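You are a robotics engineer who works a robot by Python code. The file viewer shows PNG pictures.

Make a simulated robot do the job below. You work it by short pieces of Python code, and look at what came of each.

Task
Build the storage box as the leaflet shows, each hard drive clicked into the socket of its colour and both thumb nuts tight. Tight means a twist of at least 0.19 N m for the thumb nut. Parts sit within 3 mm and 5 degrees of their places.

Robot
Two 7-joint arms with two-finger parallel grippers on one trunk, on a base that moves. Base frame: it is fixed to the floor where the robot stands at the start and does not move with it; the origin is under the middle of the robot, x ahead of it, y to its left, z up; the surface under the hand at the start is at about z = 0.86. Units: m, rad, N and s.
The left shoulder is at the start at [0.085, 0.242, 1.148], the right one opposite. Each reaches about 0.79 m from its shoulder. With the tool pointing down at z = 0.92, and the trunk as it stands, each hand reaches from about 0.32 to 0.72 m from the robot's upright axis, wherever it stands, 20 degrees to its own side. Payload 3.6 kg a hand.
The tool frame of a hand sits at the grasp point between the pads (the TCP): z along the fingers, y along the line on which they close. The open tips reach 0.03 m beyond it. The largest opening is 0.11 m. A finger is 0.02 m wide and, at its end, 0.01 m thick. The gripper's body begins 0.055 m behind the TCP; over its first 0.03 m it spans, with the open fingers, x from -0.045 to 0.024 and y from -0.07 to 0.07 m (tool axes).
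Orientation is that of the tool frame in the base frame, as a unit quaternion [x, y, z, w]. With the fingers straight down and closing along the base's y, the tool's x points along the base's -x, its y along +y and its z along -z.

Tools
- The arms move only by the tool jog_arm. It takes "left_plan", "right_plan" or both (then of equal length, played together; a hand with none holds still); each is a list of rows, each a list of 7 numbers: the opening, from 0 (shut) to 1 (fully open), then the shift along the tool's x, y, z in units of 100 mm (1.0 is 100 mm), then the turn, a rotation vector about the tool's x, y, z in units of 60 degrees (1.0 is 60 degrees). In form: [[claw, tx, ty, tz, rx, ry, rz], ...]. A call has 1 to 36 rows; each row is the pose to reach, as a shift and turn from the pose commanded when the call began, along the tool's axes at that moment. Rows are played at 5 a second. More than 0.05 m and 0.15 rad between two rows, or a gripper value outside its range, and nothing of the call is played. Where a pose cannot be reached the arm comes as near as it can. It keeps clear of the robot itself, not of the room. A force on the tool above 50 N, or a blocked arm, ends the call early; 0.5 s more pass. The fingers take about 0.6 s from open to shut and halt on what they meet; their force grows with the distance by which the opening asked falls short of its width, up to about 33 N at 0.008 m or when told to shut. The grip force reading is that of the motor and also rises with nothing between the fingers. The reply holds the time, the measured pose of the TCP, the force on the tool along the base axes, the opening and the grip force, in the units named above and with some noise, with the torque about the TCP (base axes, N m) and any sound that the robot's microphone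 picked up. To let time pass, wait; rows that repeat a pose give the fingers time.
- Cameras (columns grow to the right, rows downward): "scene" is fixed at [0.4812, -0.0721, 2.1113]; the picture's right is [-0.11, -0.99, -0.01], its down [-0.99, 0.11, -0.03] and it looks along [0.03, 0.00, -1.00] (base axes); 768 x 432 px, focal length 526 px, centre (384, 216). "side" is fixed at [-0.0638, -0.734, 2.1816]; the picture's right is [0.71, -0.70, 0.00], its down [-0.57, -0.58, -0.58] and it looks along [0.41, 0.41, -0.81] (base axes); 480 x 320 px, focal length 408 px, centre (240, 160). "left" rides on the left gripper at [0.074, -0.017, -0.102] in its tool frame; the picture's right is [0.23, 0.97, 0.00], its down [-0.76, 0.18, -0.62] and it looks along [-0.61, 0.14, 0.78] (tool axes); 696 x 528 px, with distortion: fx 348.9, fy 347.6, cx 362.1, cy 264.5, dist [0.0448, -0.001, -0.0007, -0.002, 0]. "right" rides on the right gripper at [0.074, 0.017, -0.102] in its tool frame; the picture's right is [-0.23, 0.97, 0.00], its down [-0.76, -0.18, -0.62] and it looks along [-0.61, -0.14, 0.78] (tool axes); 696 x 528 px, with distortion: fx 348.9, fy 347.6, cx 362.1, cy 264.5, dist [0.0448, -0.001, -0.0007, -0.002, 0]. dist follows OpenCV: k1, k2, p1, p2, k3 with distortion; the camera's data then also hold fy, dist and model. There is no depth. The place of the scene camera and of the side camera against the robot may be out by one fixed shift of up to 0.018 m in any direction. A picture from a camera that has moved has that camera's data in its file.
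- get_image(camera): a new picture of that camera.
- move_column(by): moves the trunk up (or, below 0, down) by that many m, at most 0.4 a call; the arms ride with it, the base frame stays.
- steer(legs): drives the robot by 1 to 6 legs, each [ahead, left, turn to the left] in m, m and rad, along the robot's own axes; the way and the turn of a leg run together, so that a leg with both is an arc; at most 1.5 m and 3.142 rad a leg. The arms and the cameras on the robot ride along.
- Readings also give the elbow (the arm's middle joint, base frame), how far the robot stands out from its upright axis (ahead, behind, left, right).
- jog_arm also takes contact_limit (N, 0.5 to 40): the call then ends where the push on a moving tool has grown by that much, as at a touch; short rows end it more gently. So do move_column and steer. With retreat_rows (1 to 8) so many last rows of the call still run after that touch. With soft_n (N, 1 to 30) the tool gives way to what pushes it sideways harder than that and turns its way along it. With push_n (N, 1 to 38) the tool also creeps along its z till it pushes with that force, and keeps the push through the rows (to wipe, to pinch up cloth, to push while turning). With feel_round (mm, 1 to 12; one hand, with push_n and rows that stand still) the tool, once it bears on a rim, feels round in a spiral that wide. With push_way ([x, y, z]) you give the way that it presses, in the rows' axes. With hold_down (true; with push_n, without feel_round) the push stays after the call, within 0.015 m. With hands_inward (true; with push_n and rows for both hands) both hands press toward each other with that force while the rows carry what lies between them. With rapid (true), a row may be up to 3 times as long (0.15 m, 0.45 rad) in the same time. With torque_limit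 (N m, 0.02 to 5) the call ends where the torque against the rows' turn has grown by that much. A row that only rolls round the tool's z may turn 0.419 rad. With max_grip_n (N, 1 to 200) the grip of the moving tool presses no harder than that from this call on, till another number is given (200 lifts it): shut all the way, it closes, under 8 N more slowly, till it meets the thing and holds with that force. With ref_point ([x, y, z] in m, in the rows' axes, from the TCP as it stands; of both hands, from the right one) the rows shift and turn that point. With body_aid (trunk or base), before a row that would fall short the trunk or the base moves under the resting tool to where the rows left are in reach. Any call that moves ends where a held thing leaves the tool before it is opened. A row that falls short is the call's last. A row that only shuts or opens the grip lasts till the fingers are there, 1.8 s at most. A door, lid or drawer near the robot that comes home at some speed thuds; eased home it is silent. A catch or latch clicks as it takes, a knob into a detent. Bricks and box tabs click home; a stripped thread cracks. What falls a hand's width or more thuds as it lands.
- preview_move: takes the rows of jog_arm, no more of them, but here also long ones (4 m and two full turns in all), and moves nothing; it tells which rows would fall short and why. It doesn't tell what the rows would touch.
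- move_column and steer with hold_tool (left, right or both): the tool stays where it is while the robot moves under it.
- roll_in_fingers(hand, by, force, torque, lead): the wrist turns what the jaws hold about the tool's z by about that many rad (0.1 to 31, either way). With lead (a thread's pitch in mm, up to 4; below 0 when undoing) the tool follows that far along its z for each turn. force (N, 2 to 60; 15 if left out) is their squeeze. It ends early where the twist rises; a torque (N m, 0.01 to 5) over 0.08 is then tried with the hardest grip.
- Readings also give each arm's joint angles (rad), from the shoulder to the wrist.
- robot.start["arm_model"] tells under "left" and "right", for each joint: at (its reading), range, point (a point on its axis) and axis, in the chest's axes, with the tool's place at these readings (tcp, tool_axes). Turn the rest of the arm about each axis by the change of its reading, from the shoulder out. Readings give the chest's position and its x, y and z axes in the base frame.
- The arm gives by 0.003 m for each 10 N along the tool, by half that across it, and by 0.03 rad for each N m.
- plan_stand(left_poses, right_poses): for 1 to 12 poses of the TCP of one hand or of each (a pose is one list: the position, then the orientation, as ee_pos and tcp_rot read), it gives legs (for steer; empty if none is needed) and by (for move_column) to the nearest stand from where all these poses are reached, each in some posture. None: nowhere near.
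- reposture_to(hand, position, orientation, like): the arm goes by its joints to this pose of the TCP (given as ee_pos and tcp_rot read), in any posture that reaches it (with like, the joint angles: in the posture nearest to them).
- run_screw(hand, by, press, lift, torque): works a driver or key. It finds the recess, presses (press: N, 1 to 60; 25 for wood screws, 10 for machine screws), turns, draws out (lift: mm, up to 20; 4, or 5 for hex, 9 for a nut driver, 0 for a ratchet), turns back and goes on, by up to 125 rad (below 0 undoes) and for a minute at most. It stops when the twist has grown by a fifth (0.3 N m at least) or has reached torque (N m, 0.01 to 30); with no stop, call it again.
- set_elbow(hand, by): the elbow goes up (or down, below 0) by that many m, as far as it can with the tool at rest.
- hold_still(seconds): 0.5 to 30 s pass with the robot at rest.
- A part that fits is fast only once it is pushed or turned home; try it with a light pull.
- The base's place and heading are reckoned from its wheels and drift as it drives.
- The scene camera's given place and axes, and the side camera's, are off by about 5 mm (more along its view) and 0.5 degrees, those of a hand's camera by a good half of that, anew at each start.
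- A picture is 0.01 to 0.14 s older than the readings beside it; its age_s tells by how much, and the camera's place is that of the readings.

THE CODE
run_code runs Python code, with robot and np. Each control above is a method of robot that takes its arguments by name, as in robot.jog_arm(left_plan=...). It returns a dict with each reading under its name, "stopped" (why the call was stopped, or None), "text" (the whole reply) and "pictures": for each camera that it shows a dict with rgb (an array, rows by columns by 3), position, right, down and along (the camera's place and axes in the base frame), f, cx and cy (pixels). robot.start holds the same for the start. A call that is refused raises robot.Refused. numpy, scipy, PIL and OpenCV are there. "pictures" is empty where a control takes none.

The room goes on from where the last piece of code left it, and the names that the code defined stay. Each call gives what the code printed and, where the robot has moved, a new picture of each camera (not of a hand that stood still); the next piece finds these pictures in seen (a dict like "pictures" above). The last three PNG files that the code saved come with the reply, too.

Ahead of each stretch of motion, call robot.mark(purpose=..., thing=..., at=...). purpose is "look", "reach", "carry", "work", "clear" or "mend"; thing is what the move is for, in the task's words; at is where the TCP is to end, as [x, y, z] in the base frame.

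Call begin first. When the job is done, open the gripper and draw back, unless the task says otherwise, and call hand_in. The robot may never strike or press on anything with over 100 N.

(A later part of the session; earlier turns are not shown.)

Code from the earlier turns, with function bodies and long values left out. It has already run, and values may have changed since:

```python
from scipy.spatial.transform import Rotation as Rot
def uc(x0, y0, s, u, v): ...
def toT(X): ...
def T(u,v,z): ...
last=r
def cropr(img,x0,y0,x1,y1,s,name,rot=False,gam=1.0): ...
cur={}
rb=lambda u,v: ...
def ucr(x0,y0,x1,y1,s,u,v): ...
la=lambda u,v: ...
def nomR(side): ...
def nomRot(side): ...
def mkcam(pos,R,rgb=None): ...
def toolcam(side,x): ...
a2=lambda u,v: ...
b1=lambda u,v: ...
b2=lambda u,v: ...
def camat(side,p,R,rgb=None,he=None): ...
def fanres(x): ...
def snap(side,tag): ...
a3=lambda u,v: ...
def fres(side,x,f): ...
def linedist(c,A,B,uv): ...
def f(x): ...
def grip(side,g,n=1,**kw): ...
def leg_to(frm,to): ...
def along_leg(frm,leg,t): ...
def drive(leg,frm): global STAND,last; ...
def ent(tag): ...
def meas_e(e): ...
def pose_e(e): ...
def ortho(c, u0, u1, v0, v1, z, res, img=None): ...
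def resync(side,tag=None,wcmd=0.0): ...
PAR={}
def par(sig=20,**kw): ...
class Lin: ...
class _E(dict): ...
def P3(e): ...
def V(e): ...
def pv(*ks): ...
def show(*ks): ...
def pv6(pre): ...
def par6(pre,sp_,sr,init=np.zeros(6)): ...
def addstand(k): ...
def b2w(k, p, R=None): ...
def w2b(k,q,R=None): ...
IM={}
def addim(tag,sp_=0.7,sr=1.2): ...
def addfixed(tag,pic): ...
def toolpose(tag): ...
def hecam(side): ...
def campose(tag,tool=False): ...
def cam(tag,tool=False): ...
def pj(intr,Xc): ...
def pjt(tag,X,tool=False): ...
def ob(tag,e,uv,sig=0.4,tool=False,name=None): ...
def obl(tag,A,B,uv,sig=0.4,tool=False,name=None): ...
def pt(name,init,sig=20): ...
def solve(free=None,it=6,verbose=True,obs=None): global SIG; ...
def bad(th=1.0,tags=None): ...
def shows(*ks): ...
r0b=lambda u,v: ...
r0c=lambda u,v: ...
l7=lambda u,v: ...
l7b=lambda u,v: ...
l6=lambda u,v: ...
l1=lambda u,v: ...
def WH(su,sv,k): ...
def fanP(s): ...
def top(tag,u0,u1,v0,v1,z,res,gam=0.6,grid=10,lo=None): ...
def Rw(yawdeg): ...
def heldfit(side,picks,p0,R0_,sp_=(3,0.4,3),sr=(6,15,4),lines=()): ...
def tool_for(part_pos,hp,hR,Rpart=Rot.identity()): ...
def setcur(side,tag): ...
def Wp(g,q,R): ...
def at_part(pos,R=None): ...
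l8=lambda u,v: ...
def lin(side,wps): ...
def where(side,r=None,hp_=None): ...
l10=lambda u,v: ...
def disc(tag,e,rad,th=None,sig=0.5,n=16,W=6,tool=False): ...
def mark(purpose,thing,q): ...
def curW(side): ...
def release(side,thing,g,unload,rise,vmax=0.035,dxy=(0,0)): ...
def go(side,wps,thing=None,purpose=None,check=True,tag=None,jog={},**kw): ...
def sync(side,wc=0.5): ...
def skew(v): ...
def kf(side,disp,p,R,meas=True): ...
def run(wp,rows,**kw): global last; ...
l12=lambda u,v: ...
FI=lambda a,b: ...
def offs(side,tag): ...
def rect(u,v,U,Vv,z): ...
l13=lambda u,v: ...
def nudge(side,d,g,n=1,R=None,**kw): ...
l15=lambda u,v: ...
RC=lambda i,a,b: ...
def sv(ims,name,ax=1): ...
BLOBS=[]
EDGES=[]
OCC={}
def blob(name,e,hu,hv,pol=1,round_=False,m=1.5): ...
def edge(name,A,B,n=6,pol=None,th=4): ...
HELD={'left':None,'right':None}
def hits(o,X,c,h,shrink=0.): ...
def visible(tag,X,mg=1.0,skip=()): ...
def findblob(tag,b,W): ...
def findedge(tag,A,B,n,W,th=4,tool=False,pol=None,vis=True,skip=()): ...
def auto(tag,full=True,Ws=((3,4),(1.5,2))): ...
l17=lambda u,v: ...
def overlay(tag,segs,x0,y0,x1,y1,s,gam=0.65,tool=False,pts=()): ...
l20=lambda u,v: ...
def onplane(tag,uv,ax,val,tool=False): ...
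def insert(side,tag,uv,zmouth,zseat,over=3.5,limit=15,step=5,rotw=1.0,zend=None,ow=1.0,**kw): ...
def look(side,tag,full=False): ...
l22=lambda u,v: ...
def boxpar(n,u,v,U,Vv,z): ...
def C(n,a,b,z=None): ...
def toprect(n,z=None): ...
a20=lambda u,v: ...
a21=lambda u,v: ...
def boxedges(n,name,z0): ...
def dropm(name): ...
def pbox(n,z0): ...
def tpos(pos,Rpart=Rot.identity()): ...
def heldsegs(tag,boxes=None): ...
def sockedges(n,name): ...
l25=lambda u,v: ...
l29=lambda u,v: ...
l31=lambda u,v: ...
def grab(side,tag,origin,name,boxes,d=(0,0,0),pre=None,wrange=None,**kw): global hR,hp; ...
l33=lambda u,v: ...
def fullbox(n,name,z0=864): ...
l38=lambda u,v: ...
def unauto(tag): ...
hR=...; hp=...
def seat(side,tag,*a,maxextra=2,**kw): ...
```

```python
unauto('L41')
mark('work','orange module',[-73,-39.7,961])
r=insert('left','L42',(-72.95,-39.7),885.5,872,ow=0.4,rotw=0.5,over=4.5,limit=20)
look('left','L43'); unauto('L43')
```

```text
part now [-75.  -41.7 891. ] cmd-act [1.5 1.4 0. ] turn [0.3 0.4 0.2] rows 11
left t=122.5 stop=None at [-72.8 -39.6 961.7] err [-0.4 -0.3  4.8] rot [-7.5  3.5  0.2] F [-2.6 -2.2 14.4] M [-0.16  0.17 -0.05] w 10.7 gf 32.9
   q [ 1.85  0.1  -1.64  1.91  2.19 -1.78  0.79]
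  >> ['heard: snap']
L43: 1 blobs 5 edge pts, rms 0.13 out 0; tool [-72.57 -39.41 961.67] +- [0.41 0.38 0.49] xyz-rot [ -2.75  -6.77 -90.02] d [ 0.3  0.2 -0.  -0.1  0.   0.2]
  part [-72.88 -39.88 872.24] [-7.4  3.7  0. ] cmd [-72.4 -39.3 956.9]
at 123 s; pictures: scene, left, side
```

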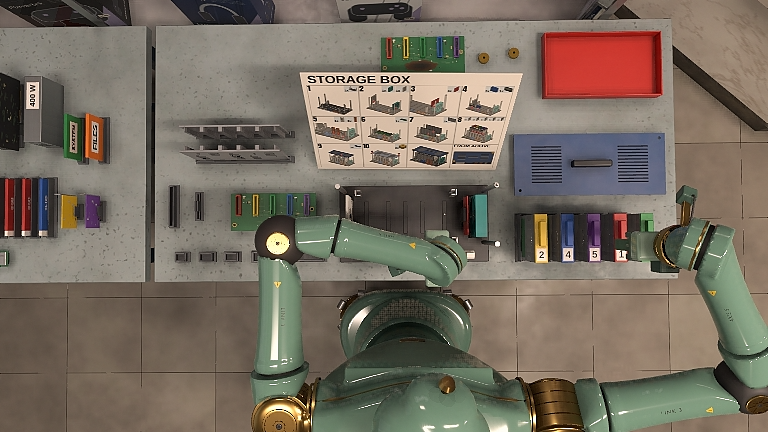

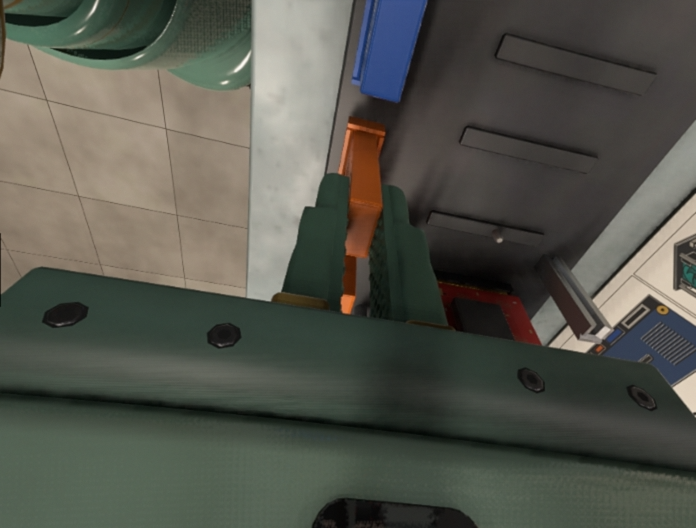

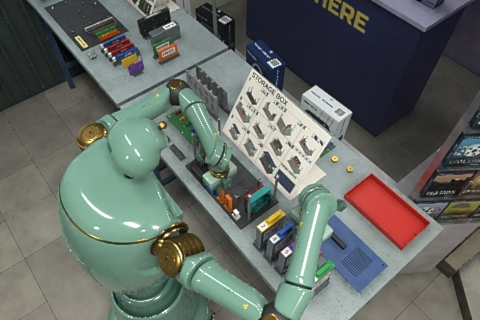

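```python
OCC['or1']=(np.array([-73,-39.7,913.]),np.array([5.5,11.6,41.]))
r=release('left','orange module',0.19,4.5,35); HELD['left']=None
shows('bu','bv','bU','bV','zb','bhLu','bhLv','bhRu','bhRv','pinLu','pinLv','pinRu','pinRv','zr','zp','fz')
bq=pv('bu','bv','zb')
r=go('left',[(0.2,[-96,10,1028],-90),(0.25,[-96,235,1028],-90),(0.93,[bq[0],bq[1],1000],-90),(0.92,[bq[0],bq[1],905.5],-90)],'board','reach',tag='L44',blend=[0.04,0.04,0.04])
q,R=auto('L44'); print(pv('bu','bv','zb'),curW('left')[0],toT(last['left_elbow']))
sv([overlay('L44',rect('bu','bv','bU','bV','zb'),100,0,640,340,2.7,pts=[b['e'] for b in BLOBS])],'a.png')
```

```text
left t=124.1 stop=None at [-71.6 -37.5 994.4] err [ 0.9  1.9 -2. ] rot [ 0.3  4.2 -0.7] F [ 1.  -1.1 -0.3] M [-0.01  0.02  0.03] w 20.8 gf 0.0
   q [ 1.93  0.1  -1.61  1.9   2.3  -1.8   0.78]
bu=29.81(0.23), bv=330.21(0.21), bU=43.80(0.08), bV=100.03(0.12), zb=879.49(0.43), bhLu=0.24(0.25), bhLv=421.14(0.27), bhRu=36.04(0.27), bhRv=238.59(0.25), pinLu=-15.24(0.22), pinLv=111.01(0.20), pinRu=20.89(0.21), pinRv=-70.95(0.14), zr=875.47(0.51), zp=871.48(0.54), fz=29.16(0.57)
rows 16
left t=127.7 stop=None at [ 27.8 329.9 904.7] err [-2.  -0.3 -0.8] rot [ 0.9 -0.7  3.7] F [ 0.1  0.8 -1.1] M [ 0.01  0.01 -0.01] w 100.7 gf 0.0
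   q [ 1.58  1.15 -1.52  1.96  2.03 -1.81 -0.18]
L44: 2 blobs 6 edge pts, rms 0.31 out 0; tool [ 27.53 329.68 904.86] +- [0.09 0.2  0.24] xyz-rot [  0.64   0.88 -89.77] d [-0.3 -0.2  0.1 -0.   0.1  0.3]
[ 29.8545 330.2272 879.442 ] [ 29.1711 330.2218 905.3087] [-0.1823  0.521   1.1197]
at 128 s; pictures: scene, left, side, a.png
```

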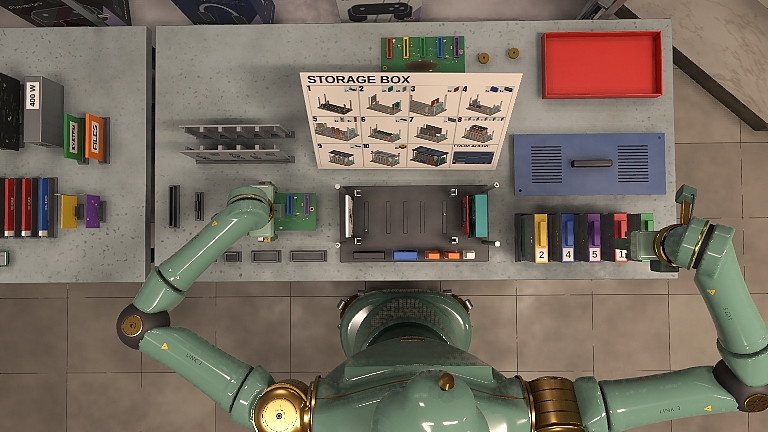

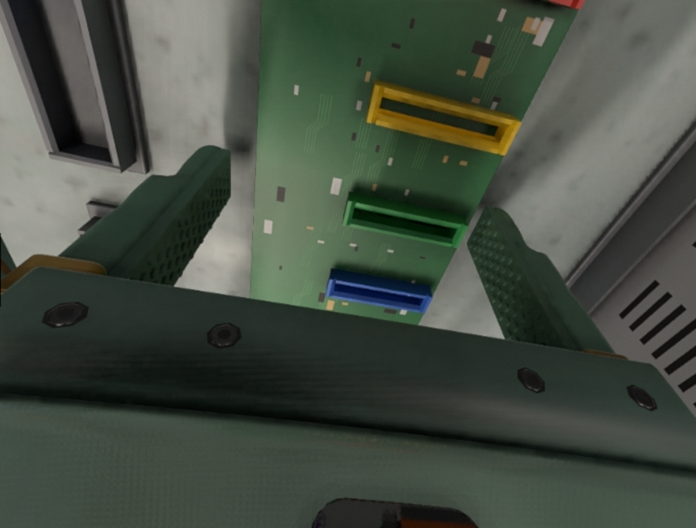

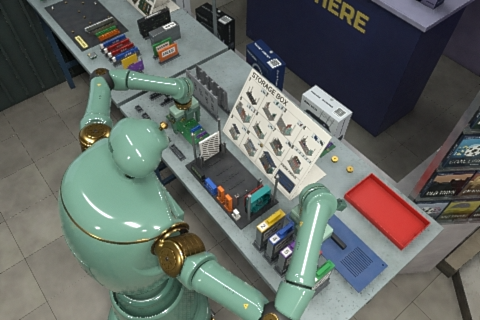

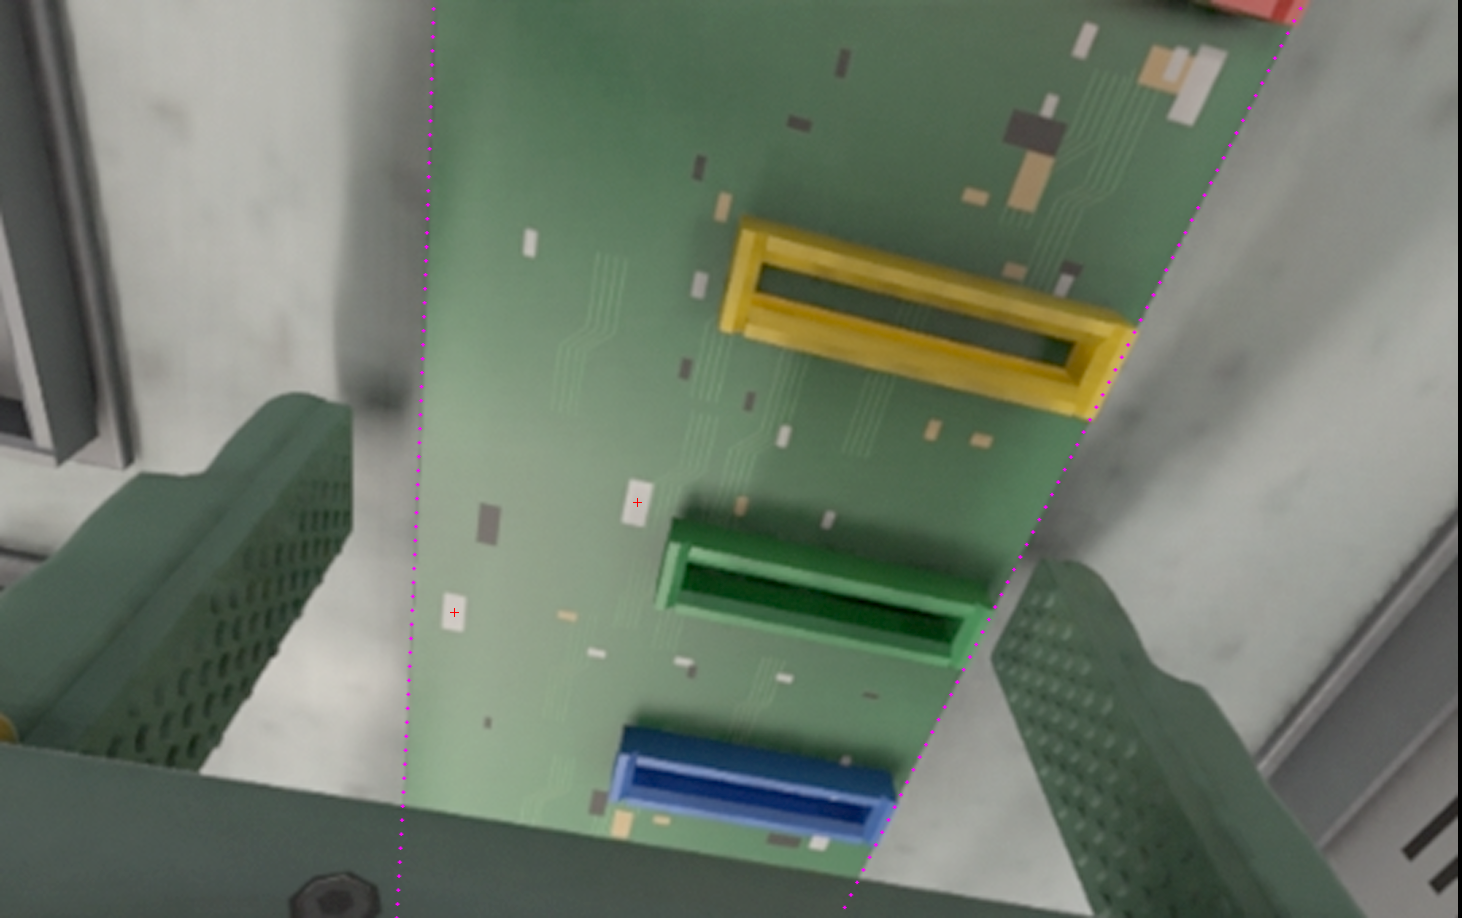

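```python
ok=grab('left','L45','bu,bv,zb','board',[((0,0,-0.8),(43.8,100,0.8))]+[((15.5,v_,4),(26,5.5,4)) for v_ in(-80,-40,0,40,80)],d=(2.0,0.4,0),pre=0.86,wrange=(84,90))
print((hR.inv()*Rw(-90).inv()).as_rotvec()*1000)
if ok:
    q,R=curW('left'); qt,Rt_=tpos([14.8,20.25,895]); mark('carry','board',qt-[0,0,18])
    r=go('left',[(0,q+[0,0,60],R),(0,[25,322,1100],R),(0,[15,25,1100],Rt_),(0,qt+[0,0,60],Rt_),(0,qt,Rt_)],tag='L46',blend=[0.03,0.045,0.045,0.02])
    q,R=auto('L46',full=False); print('part',q+R.apply(hp),(R*hR).as_rotvec()*1000,curW('left')[0],toT(last['left_elbow']))
    sv([overlay('L46',heldsegs('L46'),0,0,696,340,2.15,gam=0.7,pts=['pinRu,pinRv,zpin'])],'a.png')
```

```text
left t=129.2 stop=None at [ 30.3 330.4 906.1] err [-0.9 -0.2  0.8] rot [ 0.7 -2.2  2. ] F [-0.   0.2  1.9] M [-0.05 -0.03  0.03] w 87.2 gf 33.2
   q [ 1.58  1.14 -1.52  1.96  2.03 -1.81 -0.18]
L45: 2 blobs 5 edge pts, rms 0.24 out 0; tool [ 30.09 330.66 905.37] +- [0.09 0.2  0.24] xyz-rot [  2.06   0.55 -89.8 ] d [-0.2  0.2 -0.7  0.   0.1  0.4]
  in hand [-0.45 -0.29 25.93]
[ 0.5569 -2.0637  3.4433]
rows 18
left t=134.0 stop=None at [ 19.2  20.7 922.9] err [4.2 0.  1.9] rot [-0.   0.7  0.1] F [ 0.4 -0.1 -0.6] M [ 0.01 -0.02 -0.01] w 87.2 gf 32.5
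   q [ 1.72  0.28 -1.65  1.75  2.09 -1.8   0.48]
L46: 0 blobs 4 edge pts, rms 0.13 out 0; tool [ 18.91  20.69 922.71] +- [0.37 0.7  0.62] xyz-rot [  1.26   0.52 -89.8 ] d [-0.3 -0.  -0.2 -0.   0.1  0. ]
part [ 18.6511  20.2533 896.7784] [-0.036   0.8052  0.0938] [ 15.8247  20.6972 921.3104] [-0.0314  0.3029  1.1364]
at 134 s; pictures: scene, left, side, a.png
```

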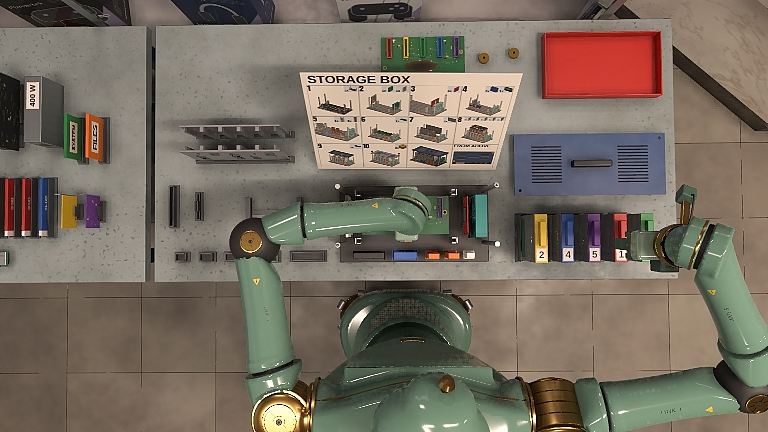

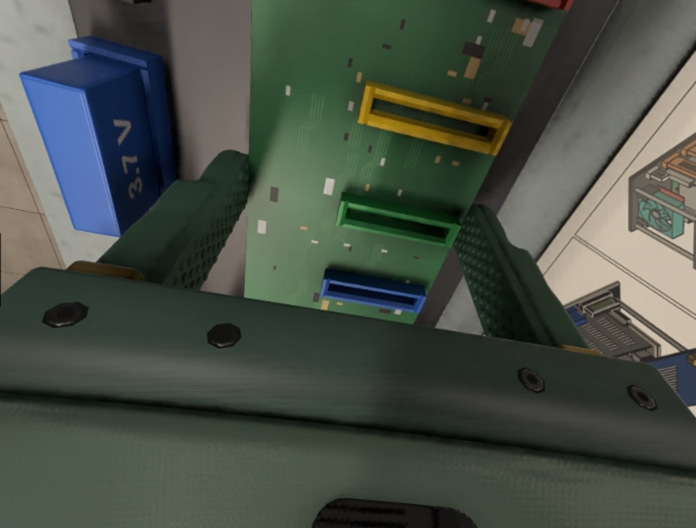

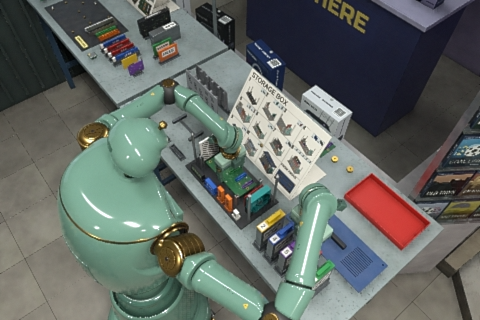

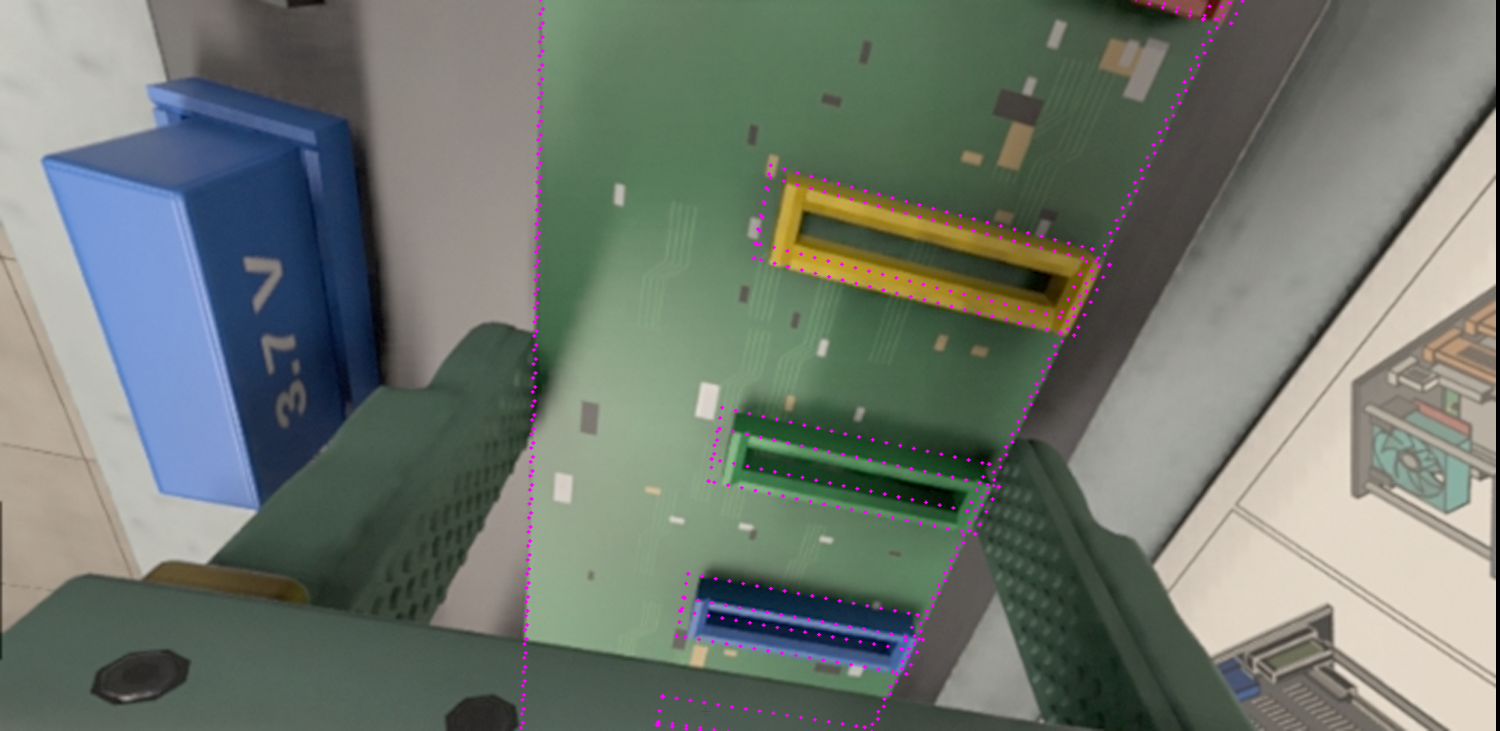

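```python
cropr(IM['L46']['rgb'],0,20,200,250,5,'a.png',False,0.7)
def heldauto(tag,edges,blobs,p0,R0_,sp_=(1.5,0.4,1),sr=(4,10,6),W=2.5):
    """fit the held part to its own edges / blobs (part frame) in the picture"""
    side=IM[tag]['side']; q,R=toolpose(tag); picks=[];lines=[]
    f=lambda X:q+R.apply(p0+R0_.apply(np.array(X,float)))
    for A,B,n in edges:
        for o in findedge(tag,list(f(A)),list(f(B)),n,W,vis=False): lines.append((A,B,o['uv']))
    hd=IM[tag].get('held'); IM[tag]['held']=None; oc=dict(OCC); OCC.clear()
    for X,hu,hv,pol in blobs:
        uv=findblob(tag,dict(e=list(f(X)),hu=hu,hv=hv,m=1.5,pol=pol,round=False),1.5)
        if uv is not None: picks.append((X,uv))
    IM[tag]['held']=hd; OCC.update(oc)
    return heldfit(side,picks,p0,R0_,sp_,sr,lines)
bq=pv('bu','bv','zb'); bU=PAR['bU'][0]
bl=[(V('smd1u,smd1v,smd1z')-bq,1.8,3.2,1),(V('smd2u,smd2v,smd2z')-bq,1.8,3.2,1)]
be=[((-bU,20,0),(-bU,62,0),6),((-bU,-45,0),(-bU,-15,0),4),((bU,12,0),(bU,30,0),3),((bU,50,0),(bU,65,0),3),((bU,-32,0),(bU,-15,0),2)]
for t in('L45','L46'):
    a,b=heldauto(t,be,bl,hp,hR); print(t,a,(b*Rw(-90)).as_rotvec()*1000)
```

```text
held d [-0.02 -0.03 -0.05  0.32  0.71  2.41] res [ 0.1 -0.  -0.   0.   0.3 -0.  -0.1  0.2 -0.1 -0.   0.3 -0.1 -0.3 -0.3 -0.4 -0.3  0.2  0.   0.2  0.2  0.3]
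L45 [-0.4695 -0.3227 25.8782] [2.3861 0.1521 5.8561]
held d [-0.13  0.09 -0.01 -1.21  5.52 -0.22] res [ 0.6 -0.   0.2  0.1  0.1  0.1  0.2  0.2 -0.3  0.4  0.2  0.6 -1.   0.   0.   0.   0.2 -0.1  0.  -0.1]
L46 [-0.5772 -0.1962 25.9216] [0.8645 4.966  3.2154]
at 134 s; pictures: a.png
```

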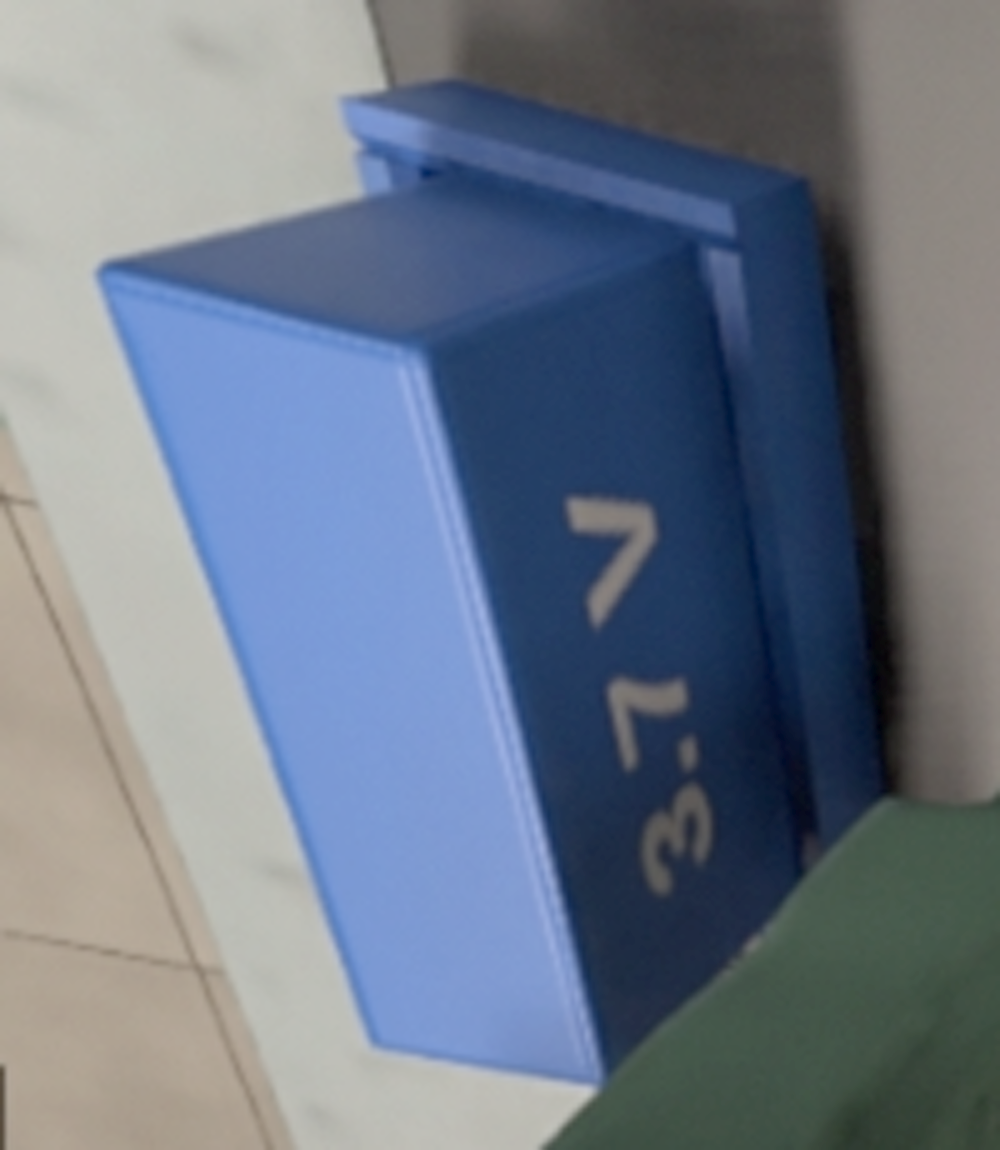

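```python
hp,hR=a,b; HELD['left']=(hp,hR,HELD['left'][2])
l46=lambda u,v:uc(0,20,5,u,v)
par(0.3,bpu=-73,bpv=23); par(0.5,bpz=912.9)
BP=lambda a,b:f'bpu+{a}*baU,bpv+{b}*baV,bpz'
ob('L46',C('sb',-1,1),l46(339,97),0.5); ob('L46',C('sb',1,1),l46(731,207),0.5); ob('L46',BP(-1,1),l46(93,263),0.7); ob('L46',BP(-1,-1),l46(370,1048),0.6); ob('L46',BP(1,-1),l46(603,1088),0.6); ob('L46',BP(1,1),l46(425,345),0.8)
obl('L46','-PU,-PV,zp','-PU,PV,zp',l46(378,40),0.6)
solve(verbose=False); bad(0.9,['L46']); shows('bpu','bpv','bpz'); q,R=toolpose('L46'); print(q,pv6('imL46_'),'part',q+R.apply(hp),(R*hR).as_rotvec()*1000)
def approach(side,tag,pos,n=3,ow=0.7,rotw=1.0,Rpart=Rot.identity(),**kw):
    q,R=toolpose(tag); qc,Rc=curW(side)
    dR=Rot.from_rotvec((Rpart*hR.inv()*R.inv()).as_rotvec()*rotw); Rn=dR*R; Rcn=dR*Rc
    tgt=np.array(pos,float)-Rn.apply(hp)+(qc-q)*[ow,ow,0.5]
    fr=[1.0] if n==1 else list(np.linspace(1/n,1,n)); w=[]
    for i,f in enumerate(fr):
        fl=min(1,f*1.6); w.append(Wp(cur[side]['g'],qc+(tgt-qc)*[fl,fl,f],Rcn))
    print('cmd step',(tgt-qc).round(1),'turn',(dR.as_rotvec()*1000).round(1))
    return run(*lin(side,w),**kw)
r=approach('left','L46',[14.8,20.25,889],ow=0.7,rotw=0.7)
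edge('batt',BP(-1,-1),BP(-1,1),5); edge('batt',BP(-1,-1),BP(1,-1),3); edge('batt',BP(-1,1),'bpu-baU,bpv+baV,890',4)
OCC['batt']=OCC.pop('battery')
look('left','L47')
sv([overlay('L47',toprect('sb')+[(e['A'],e['B']) for e in EDGES],0,0,696,300,2.15,gam=0.7)],'a.png')
```

```text
[('L46', 'bpu+1*baU,bpv+-1*baV,bpz', np.float64(0.9))]
bpu=-72.88(0.22), bpv=22.72(0.22), bpz=912.87(0.38)
[ 19.0514  21.9    922.82  ] [-0.301   1.1353 -0.0471  0.2288  0.0561  0.0099] part [ 18.8904  21.3417 896.8977] [ 5.7209 -0.4021  0.4129]
cmd step [-3.2 -0.6 -7.1] turn [-4.   0.3 -0.3]
left t=135.0 stop=None at [ 13.9  20.3 914.1] err [ 1.1  0.2 -0. ] rot [ 4.8 -0.   0.2] F [-0.8 -0.9 -1.4] M [0.   0.   0.01] w 87.2 gf 33.2
   q [ 1.71  0.28 -1.66  1.77  2.06 -1.79  0.49]
L47: 0 blobs 12 edge pts, rms 0.11 out 0; tool [ 13.46  20.52 914.73] +- [0.14 0.14 0.13] xyz-rot [  1.96   1.05 -89.8 ] d [-0.5  0.2  0.6 -0.1  0.1 -0.2]
  part [ 13.32  19.97 888.81] [ 6.  -1.1  0.3] cmd [ 12.8  20.1 914.2]
at 135 s; pictures: scene, left, side, a.png
```

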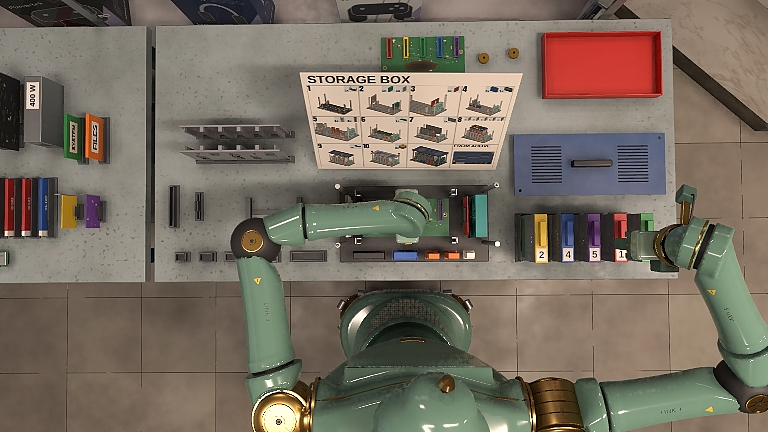

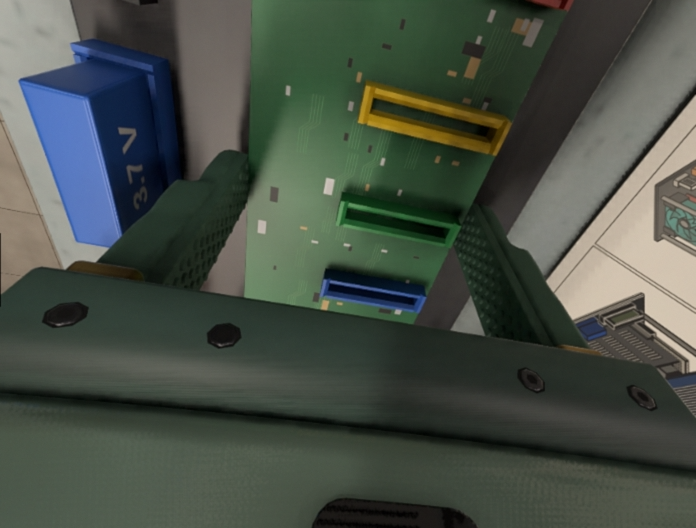

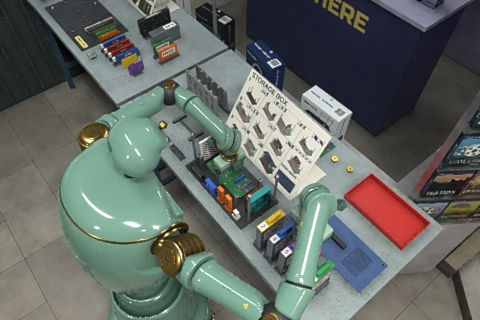

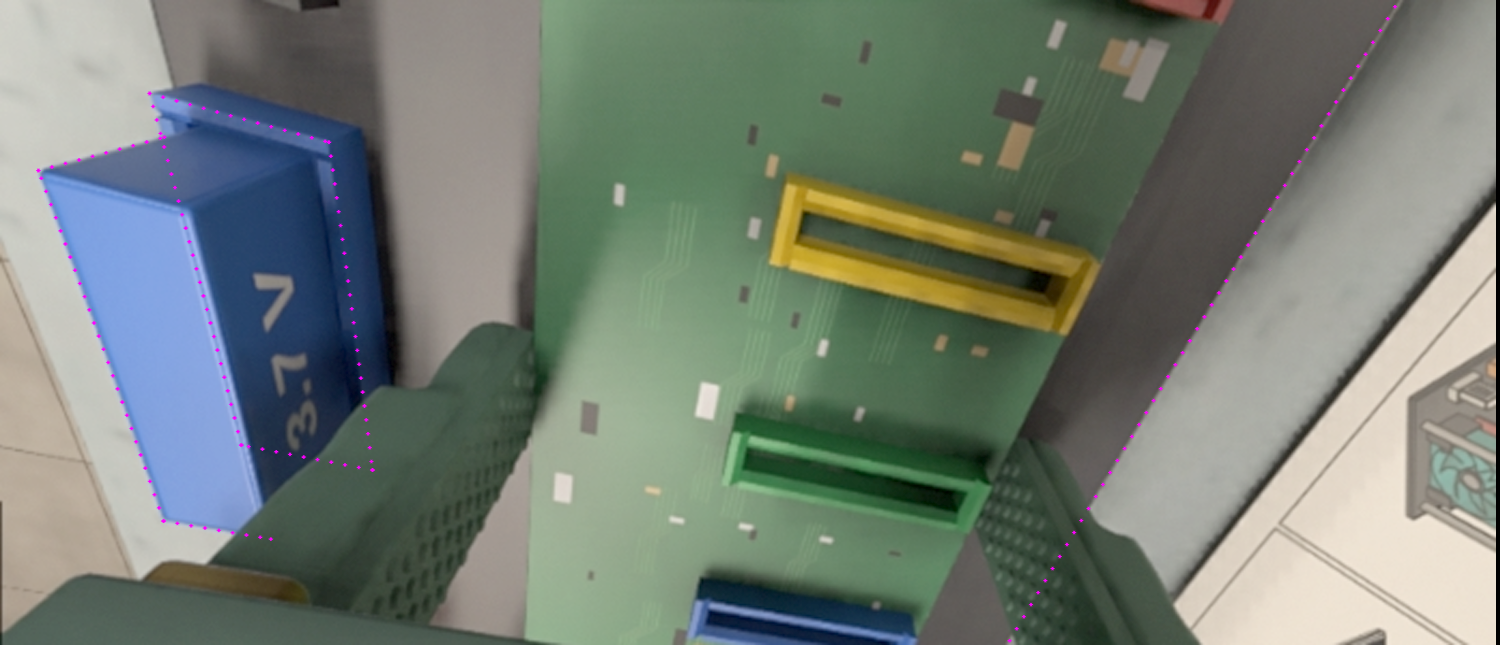

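```python
q,R=toolpose('L47'); qc,Rc=curW('left'); part=q+R.apply(hp)
d=np.array([14.8,20.25,0])-[part[0],part[1],0]+(q-qc)*[0.4,0.4,0]; print(d)
Rn=Rot.from_rotvec([-0.003,0,0])*Rc
w=[Wp(0,qc+d+[0,0,z],Rn) for z in(-0.5,-1.5,-3,-4.5,-6,-8,-10,-11.5,-13,-13)]
mark('work','board',[15,20.5,903])
r=run(*lin('left',w),contact_limit=7)
look('left','L48')
```

```text
[1.7369 0.4368 0.    ]
left t=137.5 stop=stopped in row 10 (left hand): the force on the tool changed by as much as was asked; the commanded pose now lies on the row's line, as far along as the tool got at [ 15.1  20.7 906. ] err [0.5 0.1 4.9] rot [ 3.8  0.3 -2.7] F [ 0.3  0.3 -0.4] M [-0.01  0.01 -0.01] w 87.2 gf 32.9
   q [ 1.69  0.28 -1.66  1.76  2.04 -1.78  0.47]
  >> ["stopped in row 10 (left hand): the force on the tool changed by as much as was asked; the commanded pose now lies on the row's line, as far along as the tool got"]
L48: 0 blobs 9 edge pts, rms 0.06 out 0; tool [ 15.23  20.96 905.67] +- [0.13 0.15 0.12] xyz-rot [  1.74  -2.82 -89.95] d [ 0.1  0.3 -0.4 -0.  -0.1 -0.1]
  part [ 15.08  20.31 879.75] [ 2.1 -0.9 -2.4] cmd [ 15.1  20.7 906. ]
at 137 s; pictures: scene, left, side
```

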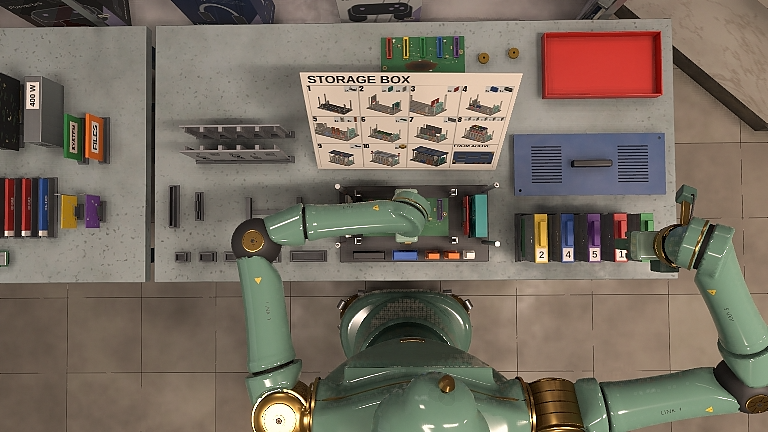

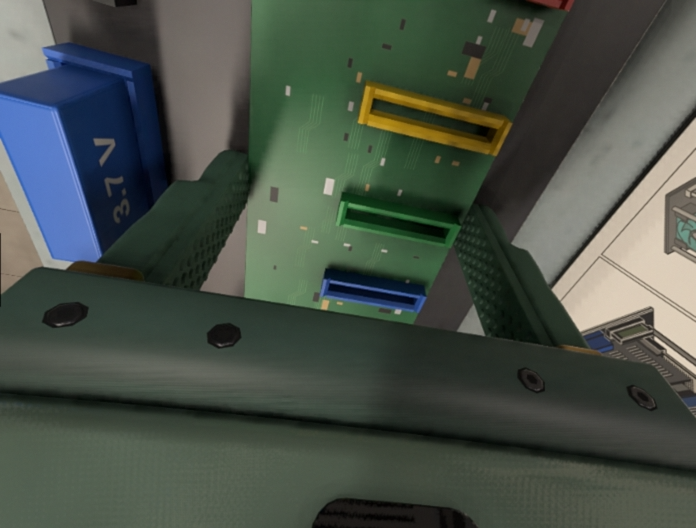

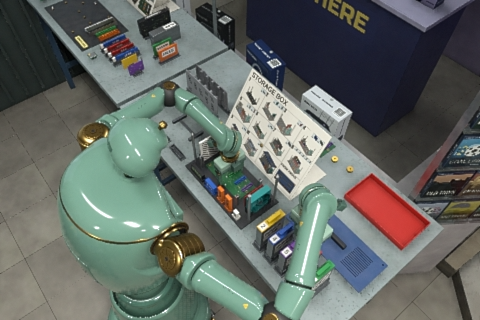

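```python
qc,Rc=curW('left')
w=[Wp(0,qc+[0,0,z],Rc) for z in(-2,-3.5,-5,-6.5,-6.5)]
r=run(*lin('left',w),contact_limit=22)
look('left','L49')
```

```text
left t=138.6 stop=None at [ 14.9  20.9 905.9] err [-0.2  0.2  6.3] rot [ 2.3 -1.7 -3.1] F [-1.6  0.3 11.6] M [-0.03 -0.35  0.04] w 87.2 gf 32.7
   q [ 1.68  0.28 -1.66  1.76  2.03 -1.77  0.47]
L49: 0 blobs 9 edge pts, rms 0.07 out 0; tool [ 14.93  21.06 905.43] +- [0.13 0.15 0.12] xyz-rot [  3.7   -4.33 -89.97] d [ 0.   0.2 -0.4 -0.  -0.  -0. ]
  part [ 14.83  20.37 879.51] [ 0.6 -2.8 -2.7] cmd [ 15.1  20.7 899.5]
at 139 s; pictures: scene, side
```

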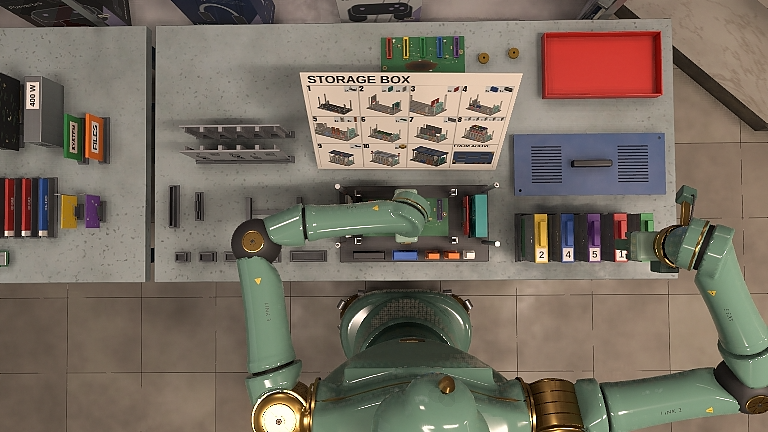

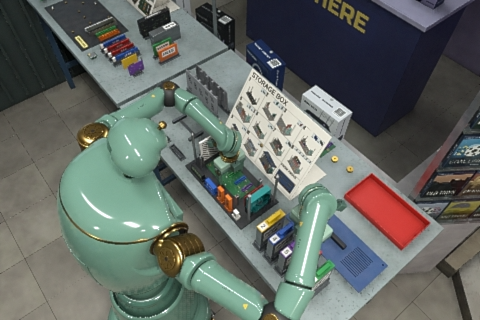

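```python
qc,Rc=curW('left')
w=[Wp(0,qc+[0,0,z],Rc) for z in(-1.5,-3,-4.5,-6,-6)]
r=run(*lin('left',w))
look('left','L50')
a,b=heldauto('L50',be,bl,hp,hR); q,R=toolpose('L50'); print(q+R.apply(a),(R*b).as_rotvec()*1000)
```

```text
left t=139.7 stop=None at [ 14.6  20.7 904.6] err [-0.5  0.  11.1] rot [-0.8 -3.5 -2.8] F [-1.6  2.1 27.6] M [0.04 0.08 0.07] w 87.3 gf 32.7
   q [ 1.68  0.28 -1.66  1.76  2.03 -1.77  0.47]
L50: 0 blobs 9 edge pts, rms 0.09 out 0; tool [ 14.81  21.12 905.02] +- [0.13 0.15 0.12] xyz-rot [  5.6   -7.38 -89.97] d [ 0.2  0.4  0.4  0.1 -0.1 -0.2]
  part [ 14.76  20.35 879.1 ] [-2.4 -4.7 -2.7] cmd [ 15.1  20.7 893.5]
held d [-0.08  0.05 -0.14 -1.6   4.31 -0.81] res [ 0.8 -0.1  0.4  0.2 -0.3 -0.2  0.   0.2  0.2  0.3 -0.   0.4  0.4  0.2  0.  -0.1 -0.1  0.3 -0.1 -0.1  0.1]
[ 14.8121  20.2658 879.2479] [ 1.9046 -6.3337 -1.83  ]
at 140 s; pictures: scene, side
```

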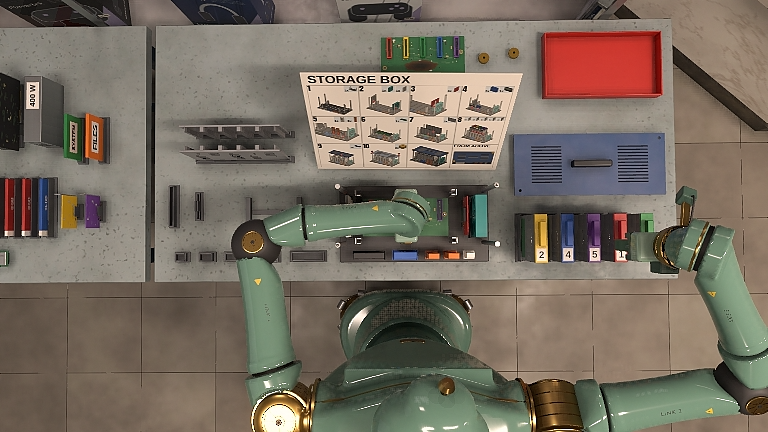

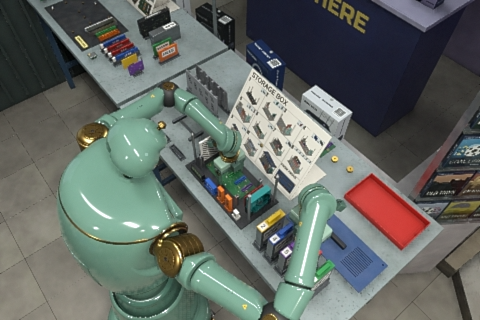

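```python
def railsegs(i,z): return rect('(ru0+ru1)/2',f'r{i}','(ru1-ru0)/2','rw',z)
ims=[]
for z in(875.5,877.6):
    ims.append(overlay('L34',railsegs(0,z),525,30,696,125,8,gam=0.5,pts=[f'pinRu,pinRv,{z}','pinRu,pinRv,zpin']))
sv(ims,'a.png',0)
sv([overlay('L25',railsegs(3,875.5)+railsegs(2,875.5),435,95,650,225,6.5,gam=0.5)],'b.png',0)
```

```text
at 140 s; pictures: a.png, b.png
```

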